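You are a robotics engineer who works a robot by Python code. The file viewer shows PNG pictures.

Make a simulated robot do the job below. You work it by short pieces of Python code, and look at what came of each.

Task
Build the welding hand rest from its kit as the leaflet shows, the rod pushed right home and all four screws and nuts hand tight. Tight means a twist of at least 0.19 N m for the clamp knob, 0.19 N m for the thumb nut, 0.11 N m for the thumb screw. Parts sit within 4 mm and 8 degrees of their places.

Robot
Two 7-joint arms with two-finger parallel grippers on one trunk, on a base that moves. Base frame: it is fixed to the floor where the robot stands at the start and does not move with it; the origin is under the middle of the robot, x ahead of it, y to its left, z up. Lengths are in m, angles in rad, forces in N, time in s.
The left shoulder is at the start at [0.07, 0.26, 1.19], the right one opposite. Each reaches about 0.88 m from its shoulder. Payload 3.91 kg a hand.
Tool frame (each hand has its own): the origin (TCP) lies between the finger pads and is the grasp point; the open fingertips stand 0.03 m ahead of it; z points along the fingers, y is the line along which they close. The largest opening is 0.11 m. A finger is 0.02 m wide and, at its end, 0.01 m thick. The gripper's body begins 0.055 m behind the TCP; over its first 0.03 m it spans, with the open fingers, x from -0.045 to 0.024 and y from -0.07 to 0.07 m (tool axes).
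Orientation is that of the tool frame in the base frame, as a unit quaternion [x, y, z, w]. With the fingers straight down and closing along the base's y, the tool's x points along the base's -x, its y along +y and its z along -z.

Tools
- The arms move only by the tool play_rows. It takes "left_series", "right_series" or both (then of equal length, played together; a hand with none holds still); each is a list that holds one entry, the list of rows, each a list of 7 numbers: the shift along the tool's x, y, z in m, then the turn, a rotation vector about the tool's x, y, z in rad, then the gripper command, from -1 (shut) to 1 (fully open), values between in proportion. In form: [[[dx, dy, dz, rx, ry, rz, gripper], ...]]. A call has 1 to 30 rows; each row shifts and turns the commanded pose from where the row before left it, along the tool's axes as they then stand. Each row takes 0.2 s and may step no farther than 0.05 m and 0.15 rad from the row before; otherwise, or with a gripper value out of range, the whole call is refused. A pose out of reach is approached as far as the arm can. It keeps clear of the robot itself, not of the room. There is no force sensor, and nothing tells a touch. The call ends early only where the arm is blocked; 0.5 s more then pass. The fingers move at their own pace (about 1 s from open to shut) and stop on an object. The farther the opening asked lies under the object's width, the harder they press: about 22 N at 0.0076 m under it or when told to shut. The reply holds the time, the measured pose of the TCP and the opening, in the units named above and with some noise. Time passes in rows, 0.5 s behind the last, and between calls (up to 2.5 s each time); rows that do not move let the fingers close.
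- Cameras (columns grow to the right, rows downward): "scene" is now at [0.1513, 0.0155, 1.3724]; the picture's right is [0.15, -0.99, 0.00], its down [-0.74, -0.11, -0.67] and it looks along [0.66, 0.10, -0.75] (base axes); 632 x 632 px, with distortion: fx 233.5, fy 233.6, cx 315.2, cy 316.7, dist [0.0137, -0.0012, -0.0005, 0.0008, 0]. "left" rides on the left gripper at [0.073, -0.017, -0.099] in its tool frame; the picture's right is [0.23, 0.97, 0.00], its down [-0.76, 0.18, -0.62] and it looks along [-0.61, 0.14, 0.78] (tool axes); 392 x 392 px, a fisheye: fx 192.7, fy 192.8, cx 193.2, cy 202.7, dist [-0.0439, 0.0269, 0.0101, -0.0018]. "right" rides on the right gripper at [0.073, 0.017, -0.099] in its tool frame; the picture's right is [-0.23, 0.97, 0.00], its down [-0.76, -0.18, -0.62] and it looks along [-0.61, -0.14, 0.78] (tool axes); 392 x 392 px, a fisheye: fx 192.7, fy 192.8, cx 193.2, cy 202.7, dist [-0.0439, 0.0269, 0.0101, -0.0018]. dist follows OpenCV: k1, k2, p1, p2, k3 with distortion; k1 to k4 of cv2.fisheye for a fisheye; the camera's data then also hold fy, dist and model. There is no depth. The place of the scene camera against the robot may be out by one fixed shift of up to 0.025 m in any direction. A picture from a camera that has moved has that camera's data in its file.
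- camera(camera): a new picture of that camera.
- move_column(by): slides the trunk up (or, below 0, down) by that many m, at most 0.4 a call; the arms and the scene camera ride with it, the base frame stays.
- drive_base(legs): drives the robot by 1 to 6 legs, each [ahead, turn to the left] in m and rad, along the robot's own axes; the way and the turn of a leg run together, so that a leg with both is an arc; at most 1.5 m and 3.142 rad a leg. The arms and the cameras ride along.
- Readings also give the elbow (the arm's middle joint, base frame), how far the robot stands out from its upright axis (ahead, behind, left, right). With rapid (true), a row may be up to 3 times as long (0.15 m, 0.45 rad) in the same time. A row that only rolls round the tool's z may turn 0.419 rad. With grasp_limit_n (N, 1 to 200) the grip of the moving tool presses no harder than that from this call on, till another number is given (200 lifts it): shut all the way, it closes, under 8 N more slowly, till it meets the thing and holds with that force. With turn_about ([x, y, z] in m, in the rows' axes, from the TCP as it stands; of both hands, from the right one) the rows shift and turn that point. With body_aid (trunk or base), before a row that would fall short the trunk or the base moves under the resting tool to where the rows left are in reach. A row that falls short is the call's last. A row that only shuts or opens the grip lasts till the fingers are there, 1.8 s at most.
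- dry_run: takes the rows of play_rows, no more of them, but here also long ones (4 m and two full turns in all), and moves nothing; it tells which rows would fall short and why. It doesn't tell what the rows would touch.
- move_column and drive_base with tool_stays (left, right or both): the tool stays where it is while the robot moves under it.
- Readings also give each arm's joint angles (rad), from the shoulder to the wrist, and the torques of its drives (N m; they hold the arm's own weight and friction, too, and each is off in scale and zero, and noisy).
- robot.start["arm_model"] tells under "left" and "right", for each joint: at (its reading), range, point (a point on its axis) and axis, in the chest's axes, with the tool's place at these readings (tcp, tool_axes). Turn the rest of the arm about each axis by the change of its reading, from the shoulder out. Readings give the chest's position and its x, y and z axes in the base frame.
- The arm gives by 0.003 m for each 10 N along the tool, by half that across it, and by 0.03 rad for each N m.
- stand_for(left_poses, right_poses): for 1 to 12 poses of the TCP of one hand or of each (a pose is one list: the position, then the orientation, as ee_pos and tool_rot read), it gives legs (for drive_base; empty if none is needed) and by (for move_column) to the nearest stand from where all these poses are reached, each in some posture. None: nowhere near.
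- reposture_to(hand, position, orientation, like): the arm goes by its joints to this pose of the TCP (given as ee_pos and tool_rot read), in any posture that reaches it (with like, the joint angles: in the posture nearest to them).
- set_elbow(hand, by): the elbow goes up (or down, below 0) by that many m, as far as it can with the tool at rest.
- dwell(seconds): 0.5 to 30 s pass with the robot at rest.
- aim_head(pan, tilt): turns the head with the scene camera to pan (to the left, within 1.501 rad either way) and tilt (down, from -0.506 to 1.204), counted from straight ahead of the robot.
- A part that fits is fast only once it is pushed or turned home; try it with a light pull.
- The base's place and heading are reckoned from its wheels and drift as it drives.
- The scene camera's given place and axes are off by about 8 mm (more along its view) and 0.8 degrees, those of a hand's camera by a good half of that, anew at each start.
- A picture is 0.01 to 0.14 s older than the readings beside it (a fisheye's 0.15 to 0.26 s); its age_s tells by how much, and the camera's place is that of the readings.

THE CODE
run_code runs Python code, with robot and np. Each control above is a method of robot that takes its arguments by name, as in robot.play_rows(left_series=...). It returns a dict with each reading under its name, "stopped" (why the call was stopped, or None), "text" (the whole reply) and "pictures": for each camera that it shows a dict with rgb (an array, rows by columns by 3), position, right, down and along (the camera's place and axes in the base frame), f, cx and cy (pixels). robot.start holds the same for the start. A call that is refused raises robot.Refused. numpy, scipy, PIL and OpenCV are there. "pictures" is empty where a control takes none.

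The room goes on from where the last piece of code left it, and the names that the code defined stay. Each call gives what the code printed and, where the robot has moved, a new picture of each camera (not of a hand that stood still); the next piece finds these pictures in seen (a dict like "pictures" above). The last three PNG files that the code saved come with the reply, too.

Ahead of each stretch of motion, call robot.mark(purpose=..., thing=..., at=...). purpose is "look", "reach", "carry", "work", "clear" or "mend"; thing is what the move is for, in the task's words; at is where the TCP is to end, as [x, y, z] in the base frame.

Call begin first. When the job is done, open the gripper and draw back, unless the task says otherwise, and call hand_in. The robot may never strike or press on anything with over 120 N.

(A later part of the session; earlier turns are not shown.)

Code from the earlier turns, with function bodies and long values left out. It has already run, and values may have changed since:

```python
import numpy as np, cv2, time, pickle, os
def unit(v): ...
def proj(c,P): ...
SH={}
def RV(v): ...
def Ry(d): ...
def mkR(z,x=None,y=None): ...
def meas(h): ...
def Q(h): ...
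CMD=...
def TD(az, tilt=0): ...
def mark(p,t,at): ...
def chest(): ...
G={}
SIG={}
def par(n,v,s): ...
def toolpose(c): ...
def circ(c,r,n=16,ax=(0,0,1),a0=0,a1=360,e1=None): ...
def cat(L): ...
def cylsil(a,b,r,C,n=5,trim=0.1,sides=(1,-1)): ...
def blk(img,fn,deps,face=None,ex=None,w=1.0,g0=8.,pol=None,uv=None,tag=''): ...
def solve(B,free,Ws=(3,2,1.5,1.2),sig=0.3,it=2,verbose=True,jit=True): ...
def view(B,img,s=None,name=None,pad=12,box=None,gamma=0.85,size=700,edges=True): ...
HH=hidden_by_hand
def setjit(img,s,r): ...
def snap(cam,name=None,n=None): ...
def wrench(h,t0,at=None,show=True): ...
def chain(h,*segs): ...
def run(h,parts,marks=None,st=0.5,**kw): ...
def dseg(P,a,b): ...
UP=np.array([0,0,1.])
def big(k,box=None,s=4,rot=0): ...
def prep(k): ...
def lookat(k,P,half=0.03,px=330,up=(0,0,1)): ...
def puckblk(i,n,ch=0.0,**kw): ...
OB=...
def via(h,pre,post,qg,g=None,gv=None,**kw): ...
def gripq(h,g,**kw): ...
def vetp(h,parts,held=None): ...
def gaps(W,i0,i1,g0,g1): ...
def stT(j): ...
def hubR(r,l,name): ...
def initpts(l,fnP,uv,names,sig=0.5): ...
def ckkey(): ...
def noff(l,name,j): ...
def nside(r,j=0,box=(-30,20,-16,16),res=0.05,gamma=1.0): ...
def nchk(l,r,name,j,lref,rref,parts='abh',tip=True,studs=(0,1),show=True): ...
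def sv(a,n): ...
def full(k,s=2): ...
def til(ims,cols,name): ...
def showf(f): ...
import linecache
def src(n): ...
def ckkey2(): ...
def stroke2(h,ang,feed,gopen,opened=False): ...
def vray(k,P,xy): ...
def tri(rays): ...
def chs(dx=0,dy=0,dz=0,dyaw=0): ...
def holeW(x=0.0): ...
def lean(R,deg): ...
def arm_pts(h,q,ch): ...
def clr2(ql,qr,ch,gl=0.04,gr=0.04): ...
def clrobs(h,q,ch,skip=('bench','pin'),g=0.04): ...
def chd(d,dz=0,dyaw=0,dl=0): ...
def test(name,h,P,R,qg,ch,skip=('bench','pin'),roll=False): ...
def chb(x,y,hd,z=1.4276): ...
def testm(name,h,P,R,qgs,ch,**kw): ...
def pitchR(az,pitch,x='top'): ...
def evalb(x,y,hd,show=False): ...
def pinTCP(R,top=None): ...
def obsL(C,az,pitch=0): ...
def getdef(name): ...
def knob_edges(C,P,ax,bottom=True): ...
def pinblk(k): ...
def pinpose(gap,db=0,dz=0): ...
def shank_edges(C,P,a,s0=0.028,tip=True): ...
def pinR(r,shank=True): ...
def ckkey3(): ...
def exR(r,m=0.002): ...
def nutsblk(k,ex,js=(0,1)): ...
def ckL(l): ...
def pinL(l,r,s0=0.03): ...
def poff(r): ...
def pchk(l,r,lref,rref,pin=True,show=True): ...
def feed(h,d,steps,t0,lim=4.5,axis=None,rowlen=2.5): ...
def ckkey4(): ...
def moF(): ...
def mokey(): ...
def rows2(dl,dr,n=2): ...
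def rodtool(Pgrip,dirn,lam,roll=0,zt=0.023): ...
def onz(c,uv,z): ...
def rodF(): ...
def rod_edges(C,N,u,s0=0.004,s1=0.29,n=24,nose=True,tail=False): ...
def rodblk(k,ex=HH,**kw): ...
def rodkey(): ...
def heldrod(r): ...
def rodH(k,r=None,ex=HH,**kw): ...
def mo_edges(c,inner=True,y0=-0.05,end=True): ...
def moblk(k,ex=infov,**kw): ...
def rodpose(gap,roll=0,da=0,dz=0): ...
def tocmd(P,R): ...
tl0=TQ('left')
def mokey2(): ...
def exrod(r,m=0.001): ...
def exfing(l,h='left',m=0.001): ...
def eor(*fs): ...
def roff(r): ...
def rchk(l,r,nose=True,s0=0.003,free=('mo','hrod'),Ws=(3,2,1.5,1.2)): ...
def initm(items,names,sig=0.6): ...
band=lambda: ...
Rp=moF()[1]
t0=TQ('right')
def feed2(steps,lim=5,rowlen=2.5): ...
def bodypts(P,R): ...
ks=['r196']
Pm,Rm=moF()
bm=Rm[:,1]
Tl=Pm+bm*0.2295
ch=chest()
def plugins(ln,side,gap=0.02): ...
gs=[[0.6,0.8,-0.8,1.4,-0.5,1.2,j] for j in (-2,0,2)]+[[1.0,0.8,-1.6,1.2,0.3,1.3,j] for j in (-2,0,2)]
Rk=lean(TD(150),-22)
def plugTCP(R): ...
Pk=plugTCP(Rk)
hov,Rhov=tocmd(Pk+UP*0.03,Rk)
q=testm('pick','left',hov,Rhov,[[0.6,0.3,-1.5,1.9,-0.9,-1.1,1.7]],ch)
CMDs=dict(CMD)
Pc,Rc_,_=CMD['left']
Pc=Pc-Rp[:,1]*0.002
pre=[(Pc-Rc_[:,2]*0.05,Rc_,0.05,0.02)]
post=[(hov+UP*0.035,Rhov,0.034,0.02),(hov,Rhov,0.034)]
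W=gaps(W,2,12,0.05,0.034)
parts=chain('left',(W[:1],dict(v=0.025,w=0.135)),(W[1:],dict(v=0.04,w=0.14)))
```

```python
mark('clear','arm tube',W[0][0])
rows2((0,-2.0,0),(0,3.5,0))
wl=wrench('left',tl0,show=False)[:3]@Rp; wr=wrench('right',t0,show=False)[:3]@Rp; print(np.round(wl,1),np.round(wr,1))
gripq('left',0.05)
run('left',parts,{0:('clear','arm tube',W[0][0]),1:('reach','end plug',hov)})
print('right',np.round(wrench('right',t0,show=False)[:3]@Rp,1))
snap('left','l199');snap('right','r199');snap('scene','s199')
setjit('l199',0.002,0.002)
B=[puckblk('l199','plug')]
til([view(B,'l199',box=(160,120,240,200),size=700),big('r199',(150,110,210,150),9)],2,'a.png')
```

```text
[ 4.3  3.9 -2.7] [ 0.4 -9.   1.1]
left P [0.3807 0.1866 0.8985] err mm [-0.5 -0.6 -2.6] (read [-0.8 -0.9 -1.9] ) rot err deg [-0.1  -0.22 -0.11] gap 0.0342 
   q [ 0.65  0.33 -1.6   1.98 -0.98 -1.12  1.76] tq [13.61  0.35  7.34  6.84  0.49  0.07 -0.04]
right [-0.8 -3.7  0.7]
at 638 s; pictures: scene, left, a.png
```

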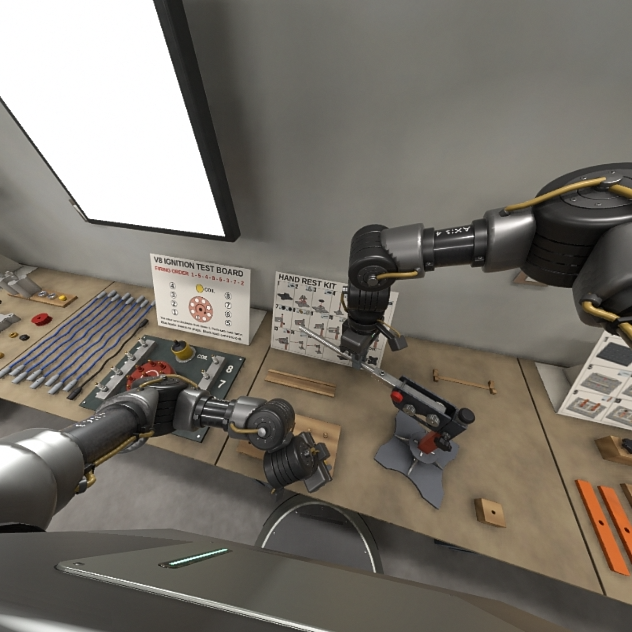

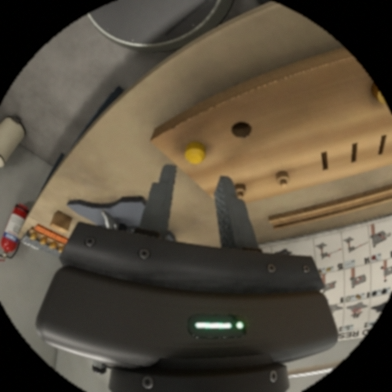

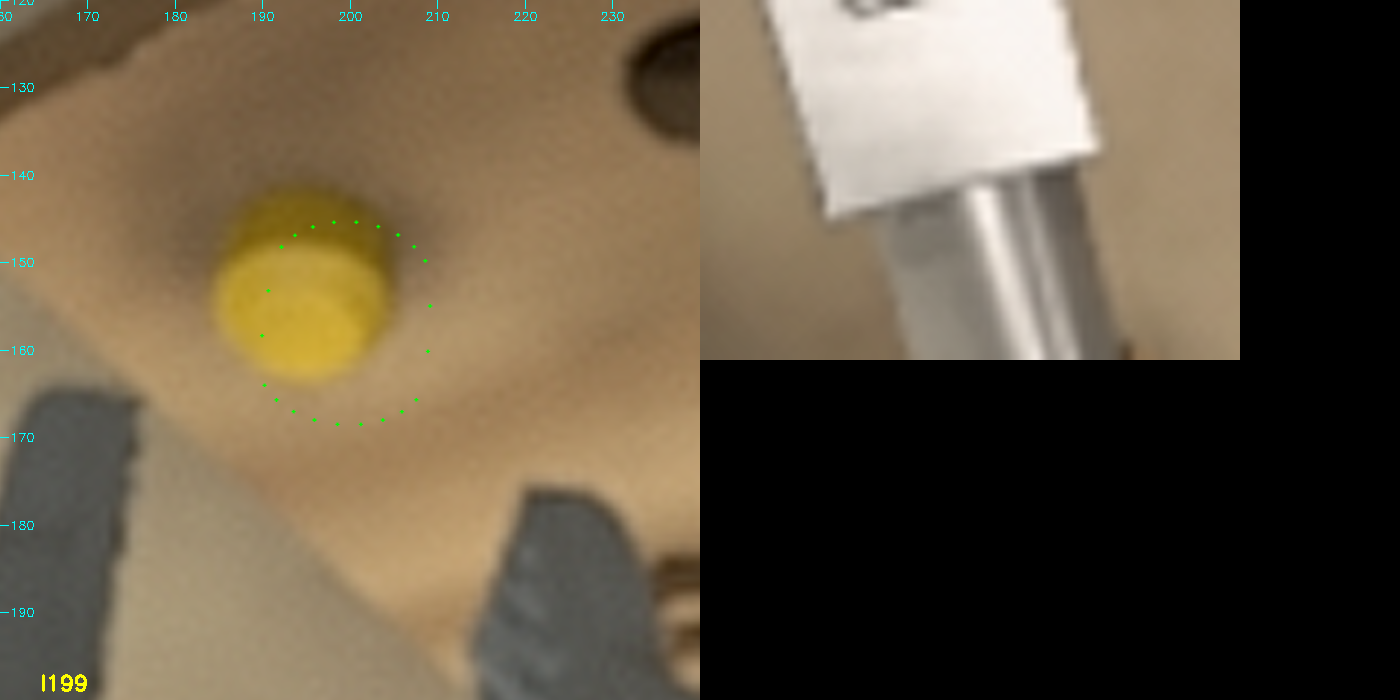

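```python
par('plS',np.array([0.0084,0.0128,0.006,0.004]),np.array([0.0005,0.001,0.001,0.001]))
def plug_edges(C,P,ax,bottom=True,top=True):
    r,h,rt,hc=G['plS']; d=C-P; e1=unit(d-ax*(d@ax)); E=[cylsil(P-ax*h,P-ax*hc,r,C,3,0.15),circ(P-ax*hc,r,7,ax,-60,60,e1)]
    if top: E.append(circ(P,rt,5,ax,145,215,e1))
    if bottom: E.append(circ(P-ax*h,r,7,ax,-60,60,e1))
    return cat(E)
def plugblk(k,**kw): return blk(k,lambda c:plug_edges(c['_C'],G['plug'],UP,**kw),['plug','plS'],ex=HH,tag='plug',g0=4.0)
# board landmarks from l152, l153
def onzk(k,uv,z): return onz(prep(k),uv,z)
holeB=(onzk('l152',(242.3,84.0),0.840)+onzk('l153',(249.3,82.0),0.840))/2; print(holeB,onzk('l152',(242.3,84.0),0.840))
ims=[big('l152',(225,15,295,105),7),big('l199',(175,110,300,205),7)]
til(ims,2,'a.png')
for k in ['l24','l66','l106','l132','l133']: print(k,proj(prep(k),G['plug'][None]))
til([lookat(k,G['plug']-UP*0.005,0.02,330) for k in ['l24','l66','l106','l152','l153','l199']],6,'b.png')
```

```text
[0.3727 0.2223 0.84  ] [0.3725 0.2223 0.84  ]
l24 [[326.5041 241.087 ]]
l66 [[ 50.4456 217.2404]]
l106 [[279.7722 191.3174]]
l132 [[118.5088 194.8571]]
l133 [[109.8893 214.5633]]
at 638 s; pictures: a.png, b.png
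```

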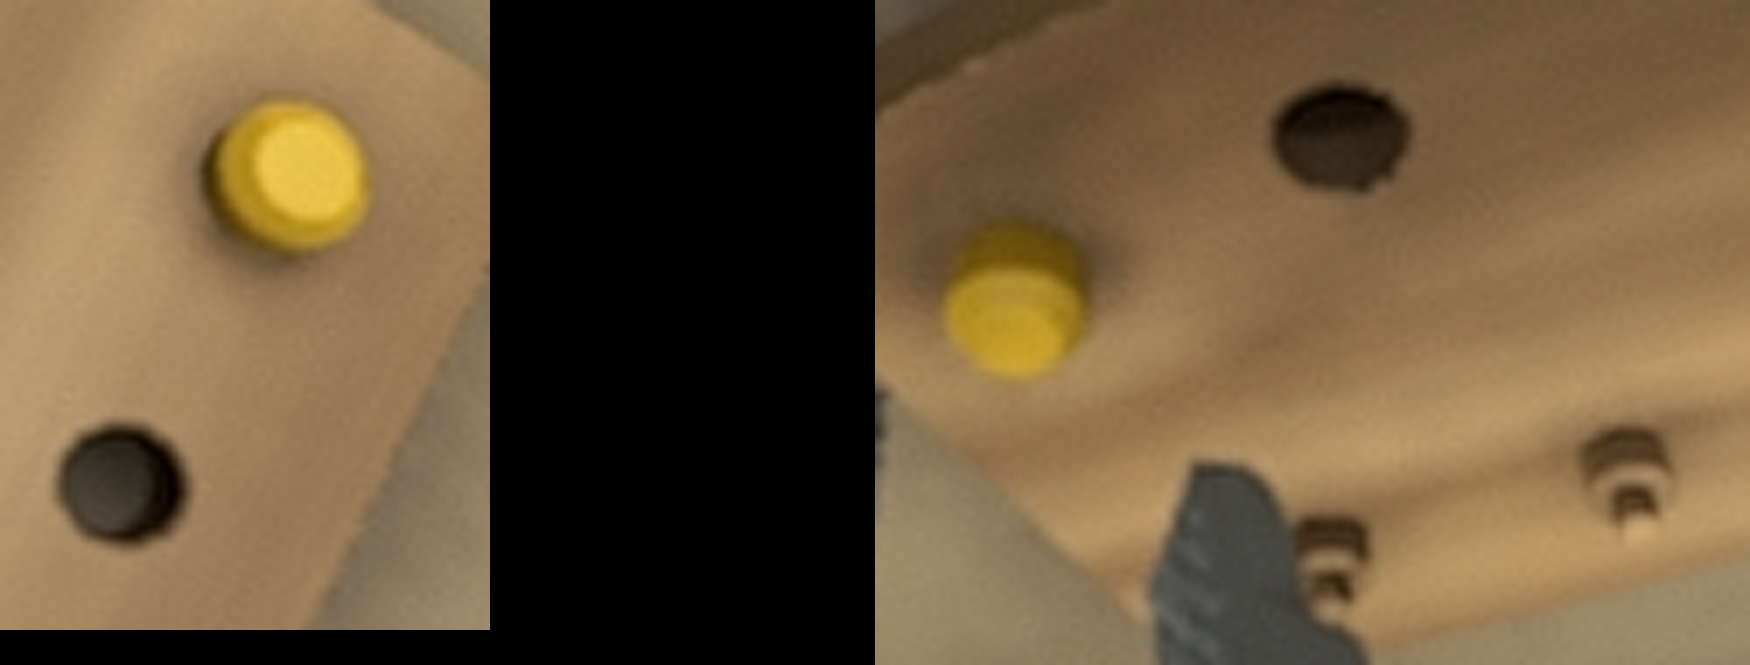

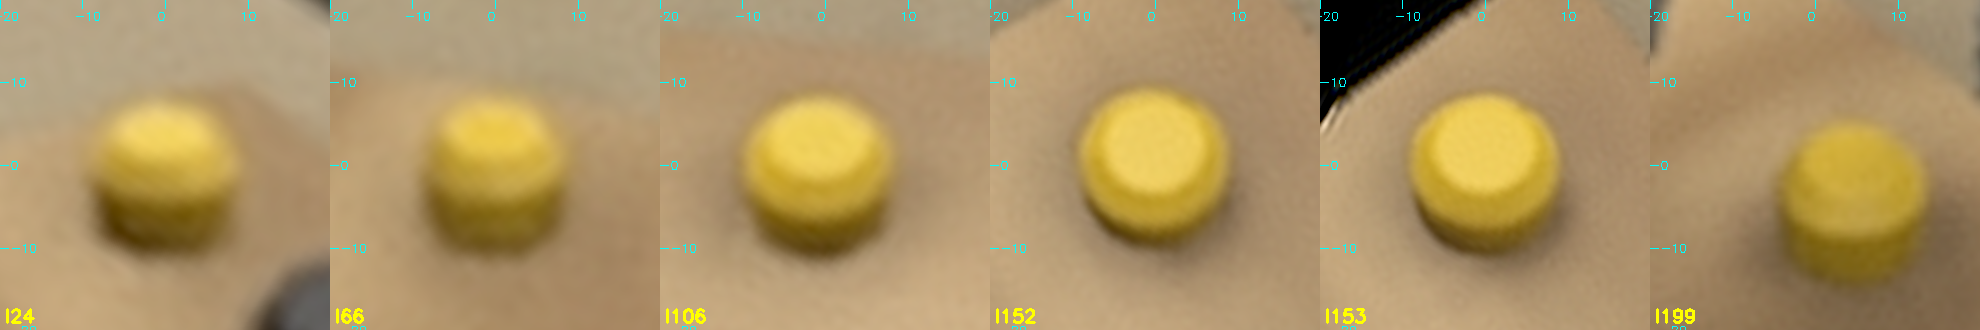

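```python
for n in ['plugblk','plug_edges','initpts','initm','corr','solve','plugins','blk','view','feed','via','vetp','wrench','rowsrel','hold','heldF']:
    try:
        print('#####',n); print(getdef(n))
    except Exception as e: print(n,'ERR',e)
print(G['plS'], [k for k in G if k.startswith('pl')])
```

```text
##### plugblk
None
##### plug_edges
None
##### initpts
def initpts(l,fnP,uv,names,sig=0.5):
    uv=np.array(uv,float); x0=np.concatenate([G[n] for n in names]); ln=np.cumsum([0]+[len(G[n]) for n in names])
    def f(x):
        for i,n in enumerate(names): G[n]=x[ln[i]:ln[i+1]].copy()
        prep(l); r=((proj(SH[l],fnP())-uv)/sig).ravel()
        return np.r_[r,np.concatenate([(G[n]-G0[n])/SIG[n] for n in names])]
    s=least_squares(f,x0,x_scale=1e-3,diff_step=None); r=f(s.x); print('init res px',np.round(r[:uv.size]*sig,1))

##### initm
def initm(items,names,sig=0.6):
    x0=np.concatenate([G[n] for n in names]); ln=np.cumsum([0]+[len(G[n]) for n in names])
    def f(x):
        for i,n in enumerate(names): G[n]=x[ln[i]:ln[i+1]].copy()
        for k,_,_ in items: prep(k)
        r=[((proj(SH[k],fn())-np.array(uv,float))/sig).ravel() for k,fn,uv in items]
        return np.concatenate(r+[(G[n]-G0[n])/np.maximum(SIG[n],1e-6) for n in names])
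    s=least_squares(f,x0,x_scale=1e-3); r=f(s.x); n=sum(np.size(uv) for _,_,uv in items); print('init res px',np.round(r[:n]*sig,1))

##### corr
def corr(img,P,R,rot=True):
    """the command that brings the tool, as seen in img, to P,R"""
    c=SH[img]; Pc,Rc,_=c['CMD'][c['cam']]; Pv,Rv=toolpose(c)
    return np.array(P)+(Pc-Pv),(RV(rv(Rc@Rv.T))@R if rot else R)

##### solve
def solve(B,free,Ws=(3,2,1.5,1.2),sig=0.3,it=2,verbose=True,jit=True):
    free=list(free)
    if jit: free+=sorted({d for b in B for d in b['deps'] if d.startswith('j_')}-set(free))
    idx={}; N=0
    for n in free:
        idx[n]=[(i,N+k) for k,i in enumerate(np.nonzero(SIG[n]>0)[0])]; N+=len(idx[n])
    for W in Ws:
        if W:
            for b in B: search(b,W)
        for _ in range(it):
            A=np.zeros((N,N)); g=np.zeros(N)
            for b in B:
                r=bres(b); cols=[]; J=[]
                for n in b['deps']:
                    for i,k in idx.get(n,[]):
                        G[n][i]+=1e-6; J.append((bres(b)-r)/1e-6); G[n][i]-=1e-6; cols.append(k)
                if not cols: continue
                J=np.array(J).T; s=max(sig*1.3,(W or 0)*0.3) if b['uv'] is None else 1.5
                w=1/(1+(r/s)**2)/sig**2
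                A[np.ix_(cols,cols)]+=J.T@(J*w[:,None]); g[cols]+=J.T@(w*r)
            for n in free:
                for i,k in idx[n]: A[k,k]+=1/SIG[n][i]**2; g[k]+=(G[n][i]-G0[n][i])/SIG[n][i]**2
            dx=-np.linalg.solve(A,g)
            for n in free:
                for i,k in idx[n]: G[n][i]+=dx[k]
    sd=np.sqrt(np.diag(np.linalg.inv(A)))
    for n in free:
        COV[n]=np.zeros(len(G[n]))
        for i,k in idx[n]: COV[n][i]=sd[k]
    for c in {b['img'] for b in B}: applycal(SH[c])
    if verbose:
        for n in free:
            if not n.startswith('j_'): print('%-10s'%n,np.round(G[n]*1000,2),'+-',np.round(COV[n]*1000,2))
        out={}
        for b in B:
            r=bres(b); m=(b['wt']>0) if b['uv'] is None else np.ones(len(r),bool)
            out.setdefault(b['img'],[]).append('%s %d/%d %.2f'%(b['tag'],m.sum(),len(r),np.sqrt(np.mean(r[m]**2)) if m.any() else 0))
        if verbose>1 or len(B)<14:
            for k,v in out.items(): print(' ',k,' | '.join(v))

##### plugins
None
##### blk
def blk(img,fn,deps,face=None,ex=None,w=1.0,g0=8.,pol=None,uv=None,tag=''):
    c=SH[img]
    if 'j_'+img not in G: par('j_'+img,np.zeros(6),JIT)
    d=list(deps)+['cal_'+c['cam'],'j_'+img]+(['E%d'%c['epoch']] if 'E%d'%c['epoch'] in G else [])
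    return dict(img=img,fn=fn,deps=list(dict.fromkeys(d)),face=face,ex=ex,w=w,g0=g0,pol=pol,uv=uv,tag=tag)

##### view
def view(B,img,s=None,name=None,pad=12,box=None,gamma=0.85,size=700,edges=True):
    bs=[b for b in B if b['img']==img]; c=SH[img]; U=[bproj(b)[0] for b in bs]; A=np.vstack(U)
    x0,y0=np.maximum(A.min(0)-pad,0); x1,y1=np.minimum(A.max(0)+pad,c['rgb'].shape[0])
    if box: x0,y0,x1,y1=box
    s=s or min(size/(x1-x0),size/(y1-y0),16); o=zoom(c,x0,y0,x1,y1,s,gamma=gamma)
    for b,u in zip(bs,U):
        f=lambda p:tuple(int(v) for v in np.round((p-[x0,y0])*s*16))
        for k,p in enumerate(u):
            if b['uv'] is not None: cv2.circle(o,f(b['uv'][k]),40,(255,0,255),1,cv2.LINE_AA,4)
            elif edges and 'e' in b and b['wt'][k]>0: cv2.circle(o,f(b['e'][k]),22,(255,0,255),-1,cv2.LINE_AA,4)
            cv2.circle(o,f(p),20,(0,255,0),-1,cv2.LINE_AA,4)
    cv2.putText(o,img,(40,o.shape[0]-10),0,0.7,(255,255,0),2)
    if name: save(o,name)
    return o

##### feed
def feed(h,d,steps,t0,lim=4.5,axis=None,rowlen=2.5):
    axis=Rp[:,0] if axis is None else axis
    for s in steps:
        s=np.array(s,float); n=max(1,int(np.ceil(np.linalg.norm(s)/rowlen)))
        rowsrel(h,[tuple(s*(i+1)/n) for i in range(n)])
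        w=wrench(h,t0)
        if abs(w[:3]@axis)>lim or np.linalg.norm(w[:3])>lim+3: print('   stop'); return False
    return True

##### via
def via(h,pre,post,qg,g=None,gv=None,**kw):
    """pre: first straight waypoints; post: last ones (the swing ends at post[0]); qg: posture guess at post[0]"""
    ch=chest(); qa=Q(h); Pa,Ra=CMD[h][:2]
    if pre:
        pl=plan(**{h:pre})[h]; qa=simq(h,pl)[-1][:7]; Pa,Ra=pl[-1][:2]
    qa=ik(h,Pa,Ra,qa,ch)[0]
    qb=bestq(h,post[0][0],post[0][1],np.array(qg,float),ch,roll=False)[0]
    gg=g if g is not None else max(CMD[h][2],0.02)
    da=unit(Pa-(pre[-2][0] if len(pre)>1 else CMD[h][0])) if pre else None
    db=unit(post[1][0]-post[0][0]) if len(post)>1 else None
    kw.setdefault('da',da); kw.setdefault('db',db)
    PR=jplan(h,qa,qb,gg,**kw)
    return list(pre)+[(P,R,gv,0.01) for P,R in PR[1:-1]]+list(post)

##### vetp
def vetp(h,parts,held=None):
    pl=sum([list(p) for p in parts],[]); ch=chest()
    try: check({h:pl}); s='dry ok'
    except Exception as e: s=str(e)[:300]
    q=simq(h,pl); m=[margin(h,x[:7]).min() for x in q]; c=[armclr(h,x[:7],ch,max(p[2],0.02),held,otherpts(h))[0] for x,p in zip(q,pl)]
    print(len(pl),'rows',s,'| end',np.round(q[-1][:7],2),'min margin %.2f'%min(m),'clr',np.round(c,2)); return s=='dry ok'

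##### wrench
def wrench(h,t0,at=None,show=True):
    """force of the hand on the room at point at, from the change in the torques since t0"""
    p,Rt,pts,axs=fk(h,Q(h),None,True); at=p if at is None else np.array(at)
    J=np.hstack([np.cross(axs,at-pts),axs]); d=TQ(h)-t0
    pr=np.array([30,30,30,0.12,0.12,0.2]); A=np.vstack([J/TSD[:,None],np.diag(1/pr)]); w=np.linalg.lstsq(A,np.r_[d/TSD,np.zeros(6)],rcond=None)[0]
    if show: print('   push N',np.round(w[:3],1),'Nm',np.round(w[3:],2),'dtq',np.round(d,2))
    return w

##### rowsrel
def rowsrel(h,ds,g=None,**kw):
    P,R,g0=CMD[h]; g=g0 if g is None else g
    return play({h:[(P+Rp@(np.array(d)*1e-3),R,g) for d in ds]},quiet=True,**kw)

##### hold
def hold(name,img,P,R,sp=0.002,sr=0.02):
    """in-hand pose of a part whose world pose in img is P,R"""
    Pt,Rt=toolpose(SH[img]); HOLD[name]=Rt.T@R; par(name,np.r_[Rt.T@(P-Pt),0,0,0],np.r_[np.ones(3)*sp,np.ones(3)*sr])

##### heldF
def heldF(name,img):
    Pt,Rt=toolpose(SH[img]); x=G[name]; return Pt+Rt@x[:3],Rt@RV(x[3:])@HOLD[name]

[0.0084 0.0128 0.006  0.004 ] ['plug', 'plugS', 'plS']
at 638 s; pictures: none, as the robot has not moved
```

```python
import inspect
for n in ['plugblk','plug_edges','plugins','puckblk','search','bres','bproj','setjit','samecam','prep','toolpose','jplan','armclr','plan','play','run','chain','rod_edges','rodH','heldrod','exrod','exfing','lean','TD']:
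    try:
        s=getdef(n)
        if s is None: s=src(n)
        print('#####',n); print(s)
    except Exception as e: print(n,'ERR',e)
print(G['plug'],G['plugS'],SIG['plug'],SIG['plS'])
```

```text
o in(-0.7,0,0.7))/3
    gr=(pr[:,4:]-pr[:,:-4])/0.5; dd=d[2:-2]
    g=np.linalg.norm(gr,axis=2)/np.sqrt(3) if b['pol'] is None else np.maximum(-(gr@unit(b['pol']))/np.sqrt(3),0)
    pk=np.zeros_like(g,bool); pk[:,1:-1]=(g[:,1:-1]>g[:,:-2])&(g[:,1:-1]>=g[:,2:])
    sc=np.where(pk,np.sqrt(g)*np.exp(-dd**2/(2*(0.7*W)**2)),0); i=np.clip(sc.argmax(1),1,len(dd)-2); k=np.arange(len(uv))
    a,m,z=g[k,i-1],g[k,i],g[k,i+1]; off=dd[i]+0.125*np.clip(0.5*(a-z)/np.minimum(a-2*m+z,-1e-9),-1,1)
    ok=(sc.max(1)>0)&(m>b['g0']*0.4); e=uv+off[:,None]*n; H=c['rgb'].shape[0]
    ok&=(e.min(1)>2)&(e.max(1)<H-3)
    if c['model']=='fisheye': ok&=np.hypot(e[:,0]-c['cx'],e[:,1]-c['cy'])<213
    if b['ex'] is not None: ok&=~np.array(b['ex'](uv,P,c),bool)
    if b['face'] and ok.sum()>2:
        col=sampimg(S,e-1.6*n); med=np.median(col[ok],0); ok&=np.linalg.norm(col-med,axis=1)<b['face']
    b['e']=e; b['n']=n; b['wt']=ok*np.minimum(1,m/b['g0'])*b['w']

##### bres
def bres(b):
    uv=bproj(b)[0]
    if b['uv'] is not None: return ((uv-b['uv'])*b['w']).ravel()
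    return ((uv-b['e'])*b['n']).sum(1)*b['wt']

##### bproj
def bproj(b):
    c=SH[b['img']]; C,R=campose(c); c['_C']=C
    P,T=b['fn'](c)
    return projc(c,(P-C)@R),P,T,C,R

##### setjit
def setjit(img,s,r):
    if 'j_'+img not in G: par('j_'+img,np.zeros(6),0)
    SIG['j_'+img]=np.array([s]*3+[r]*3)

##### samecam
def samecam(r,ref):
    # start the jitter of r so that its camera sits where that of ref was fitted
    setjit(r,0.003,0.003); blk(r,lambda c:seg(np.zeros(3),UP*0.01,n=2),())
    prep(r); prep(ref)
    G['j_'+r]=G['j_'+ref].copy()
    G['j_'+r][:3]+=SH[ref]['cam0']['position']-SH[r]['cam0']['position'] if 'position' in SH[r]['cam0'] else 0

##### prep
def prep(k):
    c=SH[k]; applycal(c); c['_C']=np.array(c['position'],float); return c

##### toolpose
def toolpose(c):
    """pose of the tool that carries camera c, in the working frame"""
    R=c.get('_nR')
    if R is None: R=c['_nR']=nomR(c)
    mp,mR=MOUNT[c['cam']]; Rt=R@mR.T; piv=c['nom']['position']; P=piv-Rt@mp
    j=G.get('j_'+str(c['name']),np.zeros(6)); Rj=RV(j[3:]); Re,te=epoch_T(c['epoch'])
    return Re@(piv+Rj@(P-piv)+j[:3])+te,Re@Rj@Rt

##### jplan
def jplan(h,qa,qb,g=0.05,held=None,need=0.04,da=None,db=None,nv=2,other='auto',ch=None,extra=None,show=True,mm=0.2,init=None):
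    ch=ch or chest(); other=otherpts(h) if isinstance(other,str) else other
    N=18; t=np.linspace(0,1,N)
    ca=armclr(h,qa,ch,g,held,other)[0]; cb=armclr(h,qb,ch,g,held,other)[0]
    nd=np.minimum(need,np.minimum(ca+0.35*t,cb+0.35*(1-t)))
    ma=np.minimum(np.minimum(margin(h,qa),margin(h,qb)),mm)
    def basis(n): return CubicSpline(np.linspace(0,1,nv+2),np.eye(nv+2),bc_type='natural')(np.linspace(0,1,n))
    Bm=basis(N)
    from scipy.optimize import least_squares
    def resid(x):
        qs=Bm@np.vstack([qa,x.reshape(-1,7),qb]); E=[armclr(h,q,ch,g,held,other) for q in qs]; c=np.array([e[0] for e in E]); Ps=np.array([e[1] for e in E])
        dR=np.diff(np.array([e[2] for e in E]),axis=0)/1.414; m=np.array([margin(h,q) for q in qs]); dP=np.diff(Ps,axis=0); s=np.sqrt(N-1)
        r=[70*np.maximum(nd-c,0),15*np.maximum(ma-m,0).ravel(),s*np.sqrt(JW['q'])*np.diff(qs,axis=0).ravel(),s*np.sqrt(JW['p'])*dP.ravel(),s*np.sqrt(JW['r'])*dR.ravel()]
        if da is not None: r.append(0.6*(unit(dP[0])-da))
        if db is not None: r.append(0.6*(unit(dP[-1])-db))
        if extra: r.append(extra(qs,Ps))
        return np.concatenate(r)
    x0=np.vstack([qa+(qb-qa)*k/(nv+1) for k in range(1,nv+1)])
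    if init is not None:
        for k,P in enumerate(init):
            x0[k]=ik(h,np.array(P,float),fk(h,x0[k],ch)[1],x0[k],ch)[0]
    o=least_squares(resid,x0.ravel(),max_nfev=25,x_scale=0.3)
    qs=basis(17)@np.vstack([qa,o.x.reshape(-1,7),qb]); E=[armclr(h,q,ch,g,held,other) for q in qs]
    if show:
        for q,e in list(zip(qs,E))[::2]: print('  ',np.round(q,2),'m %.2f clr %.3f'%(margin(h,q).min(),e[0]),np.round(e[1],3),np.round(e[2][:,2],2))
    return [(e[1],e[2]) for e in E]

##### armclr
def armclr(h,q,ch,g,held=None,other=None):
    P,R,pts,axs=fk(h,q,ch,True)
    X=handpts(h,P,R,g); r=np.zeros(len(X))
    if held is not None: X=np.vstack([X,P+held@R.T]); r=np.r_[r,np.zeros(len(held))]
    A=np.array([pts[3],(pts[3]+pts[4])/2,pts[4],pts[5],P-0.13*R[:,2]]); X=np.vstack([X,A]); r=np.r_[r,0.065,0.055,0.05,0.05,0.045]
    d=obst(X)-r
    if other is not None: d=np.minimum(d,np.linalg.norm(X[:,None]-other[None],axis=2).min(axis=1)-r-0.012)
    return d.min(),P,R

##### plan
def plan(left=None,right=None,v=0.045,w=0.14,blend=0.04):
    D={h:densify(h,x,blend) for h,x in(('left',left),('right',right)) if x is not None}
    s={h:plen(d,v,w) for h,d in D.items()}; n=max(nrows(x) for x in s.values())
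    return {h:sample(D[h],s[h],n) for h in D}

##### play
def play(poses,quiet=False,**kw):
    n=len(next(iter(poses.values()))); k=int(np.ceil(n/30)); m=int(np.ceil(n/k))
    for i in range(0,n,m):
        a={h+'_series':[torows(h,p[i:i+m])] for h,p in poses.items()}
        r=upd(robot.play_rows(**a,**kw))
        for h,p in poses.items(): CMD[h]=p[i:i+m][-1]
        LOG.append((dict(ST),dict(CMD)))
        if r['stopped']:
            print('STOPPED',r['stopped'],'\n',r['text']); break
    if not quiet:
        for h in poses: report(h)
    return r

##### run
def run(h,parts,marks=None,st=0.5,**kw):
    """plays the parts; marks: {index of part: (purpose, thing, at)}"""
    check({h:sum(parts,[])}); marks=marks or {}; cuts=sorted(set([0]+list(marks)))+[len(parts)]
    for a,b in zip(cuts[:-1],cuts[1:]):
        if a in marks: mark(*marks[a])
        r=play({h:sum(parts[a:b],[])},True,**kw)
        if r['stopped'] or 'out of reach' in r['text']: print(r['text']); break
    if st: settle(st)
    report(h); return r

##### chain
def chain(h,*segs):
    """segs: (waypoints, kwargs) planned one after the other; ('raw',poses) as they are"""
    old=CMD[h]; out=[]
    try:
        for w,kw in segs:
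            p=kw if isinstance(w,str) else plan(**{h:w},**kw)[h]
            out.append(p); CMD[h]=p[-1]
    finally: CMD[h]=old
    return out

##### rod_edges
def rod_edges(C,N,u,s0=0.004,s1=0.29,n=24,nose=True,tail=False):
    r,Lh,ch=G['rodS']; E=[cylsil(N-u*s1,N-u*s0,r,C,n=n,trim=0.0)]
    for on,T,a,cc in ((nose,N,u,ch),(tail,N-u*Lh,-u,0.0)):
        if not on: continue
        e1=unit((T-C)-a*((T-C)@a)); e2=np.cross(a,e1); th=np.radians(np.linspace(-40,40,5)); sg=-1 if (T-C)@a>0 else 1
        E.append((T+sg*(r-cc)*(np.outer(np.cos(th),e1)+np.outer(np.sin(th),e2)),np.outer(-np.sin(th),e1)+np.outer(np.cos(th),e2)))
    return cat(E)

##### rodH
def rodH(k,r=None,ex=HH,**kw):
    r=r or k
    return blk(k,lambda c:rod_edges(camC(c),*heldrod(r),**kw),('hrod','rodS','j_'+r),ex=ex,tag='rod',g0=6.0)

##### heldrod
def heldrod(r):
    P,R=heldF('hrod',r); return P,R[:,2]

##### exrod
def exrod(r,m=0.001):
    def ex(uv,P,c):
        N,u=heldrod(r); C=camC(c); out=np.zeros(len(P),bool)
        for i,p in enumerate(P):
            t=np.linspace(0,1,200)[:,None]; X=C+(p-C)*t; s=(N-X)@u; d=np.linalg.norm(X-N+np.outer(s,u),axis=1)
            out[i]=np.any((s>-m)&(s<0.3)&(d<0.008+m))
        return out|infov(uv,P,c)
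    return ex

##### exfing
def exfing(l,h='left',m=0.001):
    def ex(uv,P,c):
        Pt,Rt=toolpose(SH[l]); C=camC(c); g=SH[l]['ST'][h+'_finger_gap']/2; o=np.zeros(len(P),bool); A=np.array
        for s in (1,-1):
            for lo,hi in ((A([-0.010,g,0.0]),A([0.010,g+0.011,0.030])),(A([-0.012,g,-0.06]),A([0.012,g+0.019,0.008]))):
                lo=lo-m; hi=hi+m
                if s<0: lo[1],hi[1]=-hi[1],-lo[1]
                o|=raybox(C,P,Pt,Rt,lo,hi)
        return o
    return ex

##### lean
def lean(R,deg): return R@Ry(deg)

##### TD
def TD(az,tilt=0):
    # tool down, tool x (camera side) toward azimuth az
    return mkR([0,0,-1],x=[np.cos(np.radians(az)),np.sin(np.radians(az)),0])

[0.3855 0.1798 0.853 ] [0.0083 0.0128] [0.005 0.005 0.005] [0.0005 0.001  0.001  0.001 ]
at 638 s; pictures: none, as the robot has not moved
```

```python
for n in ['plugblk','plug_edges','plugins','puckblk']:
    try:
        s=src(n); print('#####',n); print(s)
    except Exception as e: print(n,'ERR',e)
print(SH['l199'].keys())
big('l199',(150,105,270,200),7)
```

```text
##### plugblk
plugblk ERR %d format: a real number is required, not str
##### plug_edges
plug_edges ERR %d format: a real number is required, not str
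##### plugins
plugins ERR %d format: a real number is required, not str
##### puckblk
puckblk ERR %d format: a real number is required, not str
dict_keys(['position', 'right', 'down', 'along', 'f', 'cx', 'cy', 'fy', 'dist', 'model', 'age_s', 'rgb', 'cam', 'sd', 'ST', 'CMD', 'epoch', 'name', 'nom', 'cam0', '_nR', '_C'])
at 638 s; pictures: none, as the robot has not moved
```

```python
print(getdef('getdef')); print(getdef('src')); print(getdef('big'))
import dis
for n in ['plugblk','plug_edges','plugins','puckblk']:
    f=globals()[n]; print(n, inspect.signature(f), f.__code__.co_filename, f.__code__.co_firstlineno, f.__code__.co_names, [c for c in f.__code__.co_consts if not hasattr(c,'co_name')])
```

```text
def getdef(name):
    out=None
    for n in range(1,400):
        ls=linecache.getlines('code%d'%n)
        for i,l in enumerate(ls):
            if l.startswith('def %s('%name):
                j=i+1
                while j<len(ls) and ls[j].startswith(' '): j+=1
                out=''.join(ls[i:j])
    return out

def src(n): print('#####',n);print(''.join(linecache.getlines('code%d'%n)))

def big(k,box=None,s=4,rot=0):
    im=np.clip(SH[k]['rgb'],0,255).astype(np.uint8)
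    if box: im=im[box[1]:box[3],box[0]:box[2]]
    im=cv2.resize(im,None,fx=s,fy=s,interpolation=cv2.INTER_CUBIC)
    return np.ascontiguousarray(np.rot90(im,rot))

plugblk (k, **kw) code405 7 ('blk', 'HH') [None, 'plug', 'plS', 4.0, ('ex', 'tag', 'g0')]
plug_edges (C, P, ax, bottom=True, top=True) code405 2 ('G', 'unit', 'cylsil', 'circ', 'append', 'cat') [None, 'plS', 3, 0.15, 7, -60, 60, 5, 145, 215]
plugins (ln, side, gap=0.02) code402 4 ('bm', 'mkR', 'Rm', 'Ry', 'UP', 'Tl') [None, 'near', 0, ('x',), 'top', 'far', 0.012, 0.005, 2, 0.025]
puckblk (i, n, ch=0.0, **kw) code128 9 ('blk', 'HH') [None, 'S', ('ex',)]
at 638 s; pictures: none, as the robot has not moved
```

```python
def getdef(name):
    out=None
    for n in range(1,900):
        ls=linecache.getlines('code%d'%n)
        for i,l in enumerate(ls):
            if l.startswith('def %s('%name):
                j=i+1
                while j<len(ls) and ls[j].startswith(' '): j+=1
                out=''.join(ls[i:j])
    return out
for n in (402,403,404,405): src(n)
print(getdef('puckblk')); print(getdef('sv')); print(getdef('til'))
```

```text
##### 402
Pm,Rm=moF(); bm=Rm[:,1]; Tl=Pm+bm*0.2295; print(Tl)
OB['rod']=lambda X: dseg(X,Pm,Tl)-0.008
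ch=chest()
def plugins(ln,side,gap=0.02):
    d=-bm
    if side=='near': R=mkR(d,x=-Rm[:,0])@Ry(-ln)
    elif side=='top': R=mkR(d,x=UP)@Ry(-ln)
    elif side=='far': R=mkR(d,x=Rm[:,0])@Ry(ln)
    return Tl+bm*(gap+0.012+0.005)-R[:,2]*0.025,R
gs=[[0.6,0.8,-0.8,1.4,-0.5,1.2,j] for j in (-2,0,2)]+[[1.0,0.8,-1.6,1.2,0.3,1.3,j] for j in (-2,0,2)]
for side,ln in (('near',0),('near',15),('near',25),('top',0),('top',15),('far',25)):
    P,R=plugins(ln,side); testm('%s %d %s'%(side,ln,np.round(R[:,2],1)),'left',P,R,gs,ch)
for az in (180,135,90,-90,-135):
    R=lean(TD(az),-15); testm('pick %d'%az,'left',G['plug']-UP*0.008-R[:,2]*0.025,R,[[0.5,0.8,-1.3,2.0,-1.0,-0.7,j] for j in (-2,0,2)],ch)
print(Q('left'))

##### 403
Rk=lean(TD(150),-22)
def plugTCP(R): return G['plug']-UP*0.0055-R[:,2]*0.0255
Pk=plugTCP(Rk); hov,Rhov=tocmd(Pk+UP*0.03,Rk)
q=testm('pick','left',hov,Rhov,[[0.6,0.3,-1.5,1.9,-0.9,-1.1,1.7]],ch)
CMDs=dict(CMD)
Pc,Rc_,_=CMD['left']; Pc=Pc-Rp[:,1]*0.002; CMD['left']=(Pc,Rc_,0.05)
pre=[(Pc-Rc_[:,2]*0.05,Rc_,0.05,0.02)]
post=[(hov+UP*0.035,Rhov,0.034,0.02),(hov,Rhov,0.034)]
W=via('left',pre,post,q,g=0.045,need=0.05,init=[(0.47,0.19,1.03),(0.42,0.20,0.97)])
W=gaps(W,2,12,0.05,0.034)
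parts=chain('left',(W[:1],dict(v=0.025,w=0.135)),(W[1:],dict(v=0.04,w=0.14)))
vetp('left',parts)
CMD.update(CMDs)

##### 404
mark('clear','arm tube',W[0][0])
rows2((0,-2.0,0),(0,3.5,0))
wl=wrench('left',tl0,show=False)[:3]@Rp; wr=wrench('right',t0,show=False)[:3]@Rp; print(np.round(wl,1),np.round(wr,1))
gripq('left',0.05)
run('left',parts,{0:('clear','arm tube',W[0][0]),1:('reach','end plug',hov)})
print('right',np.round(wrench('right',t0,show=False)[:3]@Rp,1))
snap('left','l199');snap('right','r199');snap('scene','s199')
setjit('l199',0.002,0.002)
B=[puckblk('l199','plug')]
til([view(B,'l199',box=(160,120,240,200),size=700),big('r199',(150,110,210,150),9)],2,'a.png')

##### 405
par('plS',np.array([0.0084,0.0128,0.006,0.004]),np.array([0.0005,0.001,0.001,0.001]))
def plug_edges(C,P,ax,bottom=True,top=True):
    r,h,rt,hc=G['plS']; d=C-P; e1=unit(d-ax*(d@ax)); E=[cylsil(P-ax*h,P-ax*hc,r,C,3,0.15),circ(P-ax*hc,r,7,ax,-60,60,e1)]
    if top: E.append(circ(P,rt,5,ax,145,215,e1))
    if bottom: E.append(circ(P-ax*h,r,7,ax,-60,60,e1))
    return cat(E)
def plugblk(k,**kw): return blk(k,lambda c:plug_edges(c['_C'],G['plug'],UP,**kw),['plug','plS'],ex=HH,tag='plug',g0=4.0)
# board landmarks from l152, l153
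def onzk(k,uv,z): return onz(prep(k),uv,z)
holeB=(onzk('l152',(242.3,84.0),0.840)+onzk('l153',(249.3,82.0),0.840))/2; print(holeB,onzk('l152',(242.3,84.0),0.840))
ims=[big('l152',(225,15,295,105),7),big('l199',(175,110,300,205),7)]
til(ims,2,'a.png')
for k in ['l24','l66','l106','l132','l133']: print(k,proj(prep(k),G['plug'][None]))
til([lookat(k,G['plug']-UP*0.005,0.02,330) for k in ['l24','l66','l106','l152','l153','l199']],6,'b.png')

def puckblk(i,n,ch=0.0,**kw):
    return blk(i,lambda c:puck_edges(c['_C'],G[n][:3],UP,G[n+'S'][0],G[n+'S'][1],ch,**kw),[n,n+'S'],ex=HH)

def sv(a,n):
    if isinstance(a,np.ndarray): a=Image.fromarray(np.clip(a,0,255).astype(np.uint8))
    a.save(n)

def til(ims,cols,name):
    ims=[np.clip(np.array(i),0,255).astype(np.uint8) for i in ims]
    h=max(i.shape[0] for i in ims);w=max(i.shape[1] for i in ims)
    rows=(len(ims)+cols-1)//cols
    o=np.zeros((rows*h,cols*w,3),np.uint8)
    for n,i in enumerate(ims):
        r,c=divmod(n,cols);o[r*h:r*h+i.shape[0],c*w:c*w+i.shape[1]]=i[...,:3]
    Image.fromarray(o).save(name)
at 638 s; pictures: none, as the robot has not moved
```

```python
ims=[big('l199',(130,90,290,230),6)]
til([big('l199',(130,90,290,230),5),full('l199') if False else big('l199',None,2)],2,'a.png')
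til([lookat(k,G['plug']-UP*0.005,0.02,300) for k in ['l24','l66','l106','l152','l153','l199']],3,'b.png')
print(SH['l199']['ST']['left_finger_gap'], toolpose(SH['l199']), CMD['left'])
```

```text
0.0342 (array([0.3767, 0.1836, 0.899 ]), array([[-0.8004,  0.502 ,  0.3277],
       [ 0.4651,  0.8649, -0.189 ],
       [-0.3783,  0.0012, -0.9257]])) (array([0.3812, 0.1872, 0.9011]), array([[-0.8003,  0.5048,  0.3234],
       [ 0.4681,  0.8632, -0.1891],
       [-0.3747,  0.    , -0.9272]]), np.float64(0.034))
at 638 s; pictures: a.png, b.png
```

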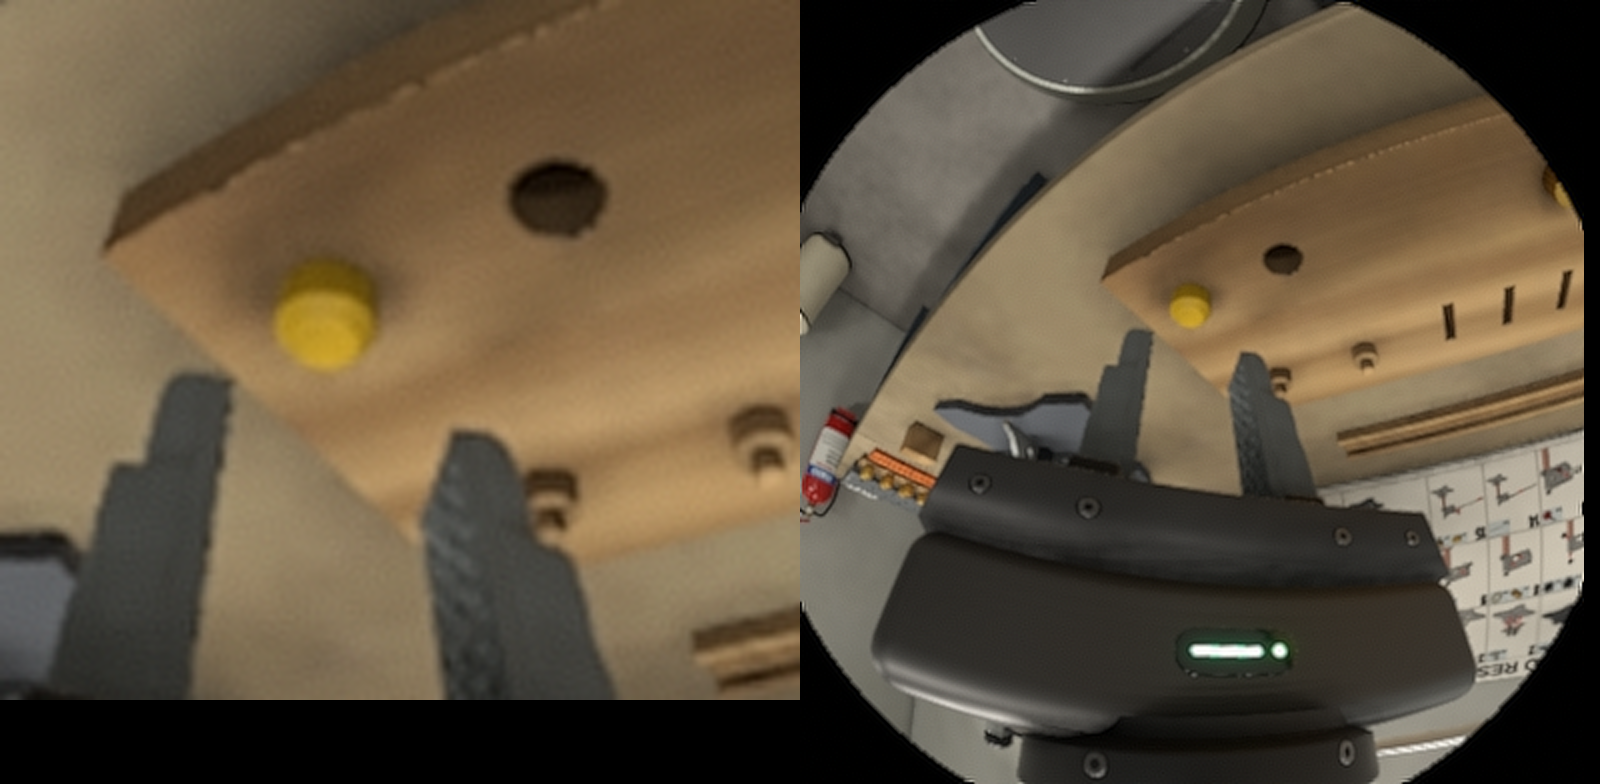

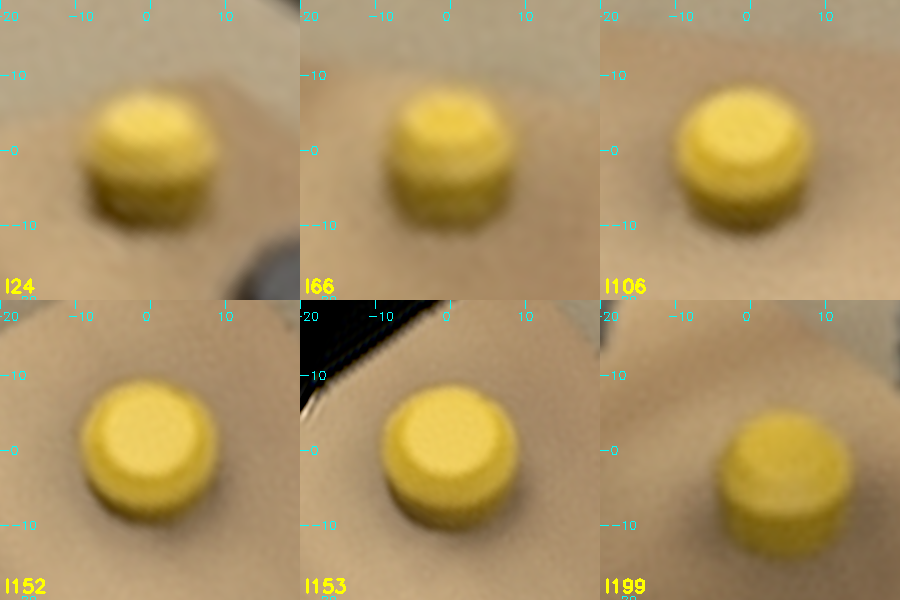

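```python
old=['l24','l66','l106','l152','l153']
keepj={k:(G['j_'+k].copy() if 'j_'+k in G else None) for k in old}
B=[plugblk(k) for k in old]
solve(B,['plug','plS'],Ws=(2,1.5,1.2,1.0))
SIG['j_l199']=np.array([0.008,0.008,0.001,0.003,0.003,0.003])
initm([('l199',lambda:np.array([G['plug'],holeB]),[(195,158.5),(241.4,129.6)])],['j_l199'])
b=plugblk('l199'); solve([b],[],Ws=(2,1.5,1.2,1.0))
print(np.round(G['j_l199']*1000,2)); prep('l199'); print(proj(SH['l199'],holeB[None]))
til([view(B+[b],k,size=330,pad=5) for k in old+['l199']],3,'a.png')
print(toolpose(SH['l199']))
```

```text
plug       [385.85 180.12 852.8 ] +- [0.76 0.92 1.12]
plS        [ 8.55 12.44  6.61  4.59] +- [0.1  0.36 0.29 0.36]
  l24 plug 25/25 0.19
  l66 plug 0/25 0.00
  l106 plug 25/25 0.23
  l152 plug 25/25 0.39
  l153 plug 25/25 0.31
init res px [-0. -0.  0.  0.]
  l199 plug 25/25 0.39
[ 4.85  2.88  0.48 -0.53 -1.12  0.07]
[[240.9534 129.6993]]
(array([0.3816, 0.1865, 0.8996]), array([[-0.8   ,  0.5019,  0.3287],
       [ 0.4648,  0.8649, -0.1894],
       [-0.3794,  0.0013, -0.9252]]))
at 638 s; pictures: a.png
```

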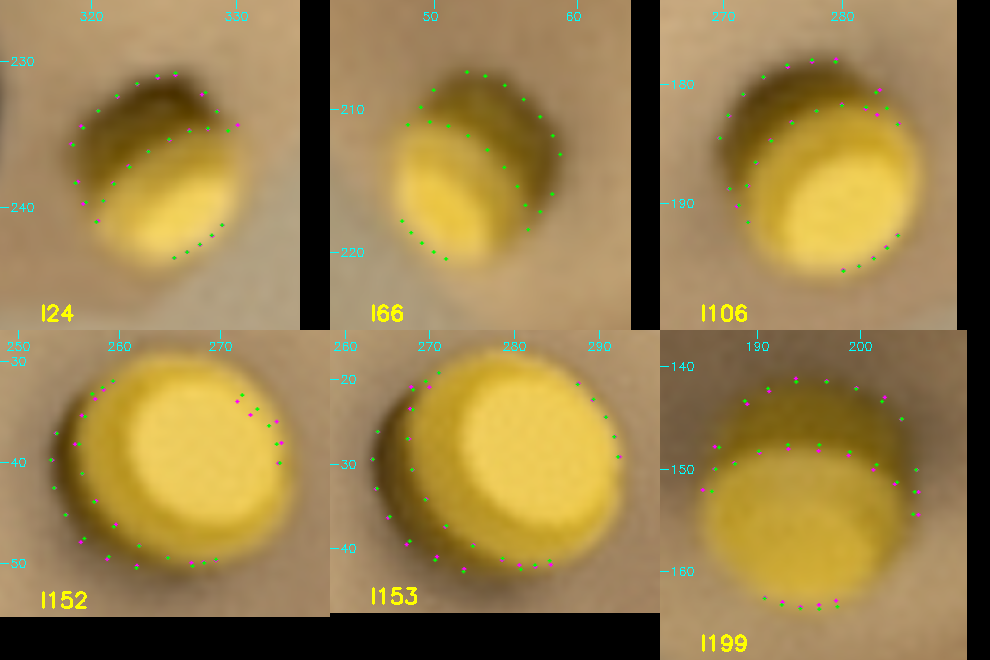

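```python
print(getdef('testm')); print(getdef('test')); print(getdef('bestq')); print(getdef('margin')); print(getdef('tocmd')); print(getdef('gripq')); print(getdef('gaps'))
ch=chest()
def plugins2(ln,ro,gap=0.02):
    d=-bm; x=RV(d*np.radians(ro))@(-Rm[:,0])
    R=mkR(d,x=x)@Ry(-ln)
    return Tl+bm*(gap+0.012+0.005)-R[:,2]*0.025,R
gs=[[0.98,0.56,-1.34,0.92,-0.68,1.23,2.03],[1.07,0.48,-1.71,0.77,0,1.51,2.56]]
for ln in (15,18,22):
    for ro in (-30,0,30):
        for gap in (0.03,-0.012):
            P,R=plugins2(ln,ro,gap); testm('%d %d %.3f x%s'%(ln,ro,gap,np.round(R[:,0],1)),'left',P,R,gs,ch)
```

```text
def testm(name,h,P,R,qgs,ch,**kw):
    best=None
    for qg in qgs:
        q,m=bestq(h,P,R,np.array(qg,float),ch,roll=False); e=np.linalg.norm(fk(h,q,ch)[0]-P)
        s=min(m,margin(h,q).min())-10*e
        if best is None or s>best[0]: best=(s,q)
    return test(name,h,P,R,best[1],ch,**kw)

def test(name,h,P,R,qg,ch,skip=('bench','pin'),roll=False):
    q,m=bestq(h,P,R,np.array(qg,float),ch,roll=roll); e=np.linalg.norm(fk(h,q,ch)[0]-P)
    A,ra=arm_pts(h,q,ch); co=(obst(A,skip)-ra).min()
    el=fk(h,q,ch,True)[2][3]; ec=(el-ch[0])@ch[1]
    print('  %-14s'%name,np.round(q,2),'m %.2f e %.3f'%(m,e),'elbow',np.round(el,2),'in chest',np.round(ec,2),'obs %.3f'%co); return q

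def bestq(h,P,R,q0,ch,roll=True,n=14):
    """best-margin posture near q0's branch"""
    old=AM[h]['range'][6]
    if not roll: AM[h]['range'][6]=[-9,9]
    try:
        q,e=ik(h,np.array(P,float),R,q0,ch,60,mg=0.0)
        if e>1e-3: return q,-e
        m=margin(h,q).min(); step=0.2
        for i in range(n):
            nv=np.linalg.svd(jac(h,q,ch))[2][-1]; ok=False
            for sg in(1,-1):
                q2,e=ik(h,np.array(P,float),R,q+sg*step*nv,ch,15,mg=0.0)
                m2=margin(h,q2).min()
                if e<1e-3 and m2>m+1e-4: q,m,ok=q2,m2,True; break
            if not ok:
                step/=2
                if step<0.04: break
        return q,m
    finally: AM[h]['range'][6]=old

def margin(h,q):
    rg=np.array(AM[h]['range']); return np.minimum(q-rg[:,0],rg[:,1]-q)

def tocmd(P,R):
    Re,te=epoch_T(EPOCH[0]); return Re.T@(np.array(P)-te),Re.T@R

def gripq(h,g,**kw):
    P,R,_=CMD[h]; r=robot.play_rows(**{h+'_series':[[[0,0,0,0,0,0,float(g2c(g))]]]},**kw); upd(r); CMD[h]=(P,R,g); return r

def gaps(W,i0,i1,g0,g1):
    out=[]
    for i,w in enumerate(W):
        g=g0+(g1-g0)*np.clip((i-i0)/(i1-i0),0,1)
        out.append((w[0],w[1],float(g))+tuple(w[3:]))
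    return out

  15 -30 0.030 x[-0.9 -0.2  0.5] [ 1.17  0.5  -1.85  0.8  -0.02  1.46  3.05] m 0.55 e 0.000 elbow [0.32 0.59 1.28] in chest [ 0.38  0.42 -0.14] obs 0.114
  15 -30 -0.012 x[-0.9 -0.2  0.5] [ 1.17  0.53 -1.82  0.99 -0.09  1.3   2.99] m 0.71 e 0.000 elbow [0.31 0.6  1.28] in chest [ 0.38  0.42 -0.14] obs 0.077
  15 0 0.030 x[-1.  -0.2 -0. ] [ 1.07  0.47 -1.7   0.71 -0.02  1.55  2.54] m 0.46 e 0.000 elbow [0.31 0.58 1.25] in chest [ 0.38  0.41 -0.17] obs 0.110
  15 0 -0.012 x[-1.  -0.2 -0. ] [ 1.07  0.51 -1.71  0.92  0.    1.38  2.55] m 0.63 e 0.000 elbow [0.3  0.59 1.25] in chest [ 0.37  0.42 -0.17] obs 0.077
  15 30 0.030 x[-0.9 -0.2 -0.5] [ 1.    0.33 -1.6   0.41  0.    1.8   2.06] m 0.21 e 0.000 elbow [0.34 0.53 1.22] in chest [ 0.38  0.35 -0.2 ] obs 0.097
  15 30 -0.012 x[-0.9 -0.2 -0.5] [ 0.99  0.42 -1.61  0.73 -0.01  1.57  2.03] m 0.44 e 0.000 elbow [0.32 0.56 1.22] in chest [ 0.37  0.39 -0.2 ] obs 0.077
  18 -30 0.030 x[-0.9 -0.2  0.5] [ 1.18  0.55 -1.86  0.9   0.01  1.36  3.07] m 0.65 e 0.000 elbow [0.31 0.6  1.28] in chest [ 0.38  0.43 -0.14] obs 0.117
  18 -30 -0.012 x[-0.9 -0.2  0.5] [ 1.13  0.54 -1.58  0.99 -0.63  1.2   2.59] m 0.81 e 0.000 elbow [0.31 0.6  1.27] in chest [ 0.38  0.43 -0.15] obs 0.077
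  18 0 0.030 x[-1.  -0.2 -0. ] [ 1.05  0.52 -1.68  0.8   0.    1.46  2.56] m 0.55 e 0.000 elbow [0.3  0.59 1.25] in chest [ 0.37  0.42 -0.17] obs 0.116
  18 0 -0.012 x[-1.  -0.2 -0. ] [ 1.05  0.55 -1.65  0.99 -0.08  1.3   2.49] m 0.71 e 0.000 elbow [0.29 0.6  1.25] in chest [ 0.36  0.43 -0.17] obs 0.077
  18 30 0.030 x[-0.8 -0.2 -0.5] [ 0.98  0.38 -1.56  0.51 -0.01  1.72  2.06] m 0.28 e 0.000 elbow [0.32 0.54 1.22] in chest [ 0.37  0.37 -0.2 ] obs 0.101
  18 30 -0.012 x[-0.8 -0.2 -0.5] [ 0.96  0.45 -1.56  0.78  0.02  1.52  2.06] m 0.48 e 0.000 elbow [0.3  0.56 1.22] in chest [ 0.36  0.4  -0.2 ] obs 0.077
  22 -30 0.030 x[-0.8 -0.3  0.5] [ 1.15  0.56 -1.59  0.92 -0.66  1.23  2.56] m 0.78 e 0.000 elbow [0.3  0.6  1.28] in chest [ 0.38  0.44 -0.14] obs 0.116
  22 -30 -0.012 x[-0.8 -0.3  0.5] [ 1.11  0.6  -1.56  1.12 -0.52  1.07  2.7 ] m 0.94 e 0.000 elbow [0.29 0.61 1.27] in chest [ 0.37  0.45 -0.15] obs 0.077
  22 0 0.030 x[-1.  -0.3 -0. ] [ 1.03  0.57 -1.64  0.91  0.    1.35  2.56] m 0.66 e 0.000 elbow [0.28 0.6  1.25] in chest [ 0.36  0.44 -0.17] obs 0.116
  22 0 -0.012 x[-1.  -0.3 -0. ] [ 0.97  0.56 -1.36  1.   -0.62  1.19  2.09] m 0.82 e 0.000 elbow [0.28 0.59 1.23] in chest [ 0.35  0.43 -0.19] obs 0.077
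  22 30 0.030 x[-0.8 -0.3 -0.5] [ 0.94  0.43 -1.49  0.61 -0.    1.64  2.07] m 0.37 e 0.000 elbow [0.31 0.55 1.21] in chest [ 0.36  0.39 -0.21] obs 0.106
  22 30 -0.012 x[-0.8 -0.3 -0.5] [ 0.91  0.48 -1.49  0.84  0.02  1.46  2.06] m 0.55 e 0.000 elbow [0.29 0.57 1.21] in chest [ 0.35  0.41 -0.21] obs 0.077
at 638 s; pictures: none, as the robot has not moved
```

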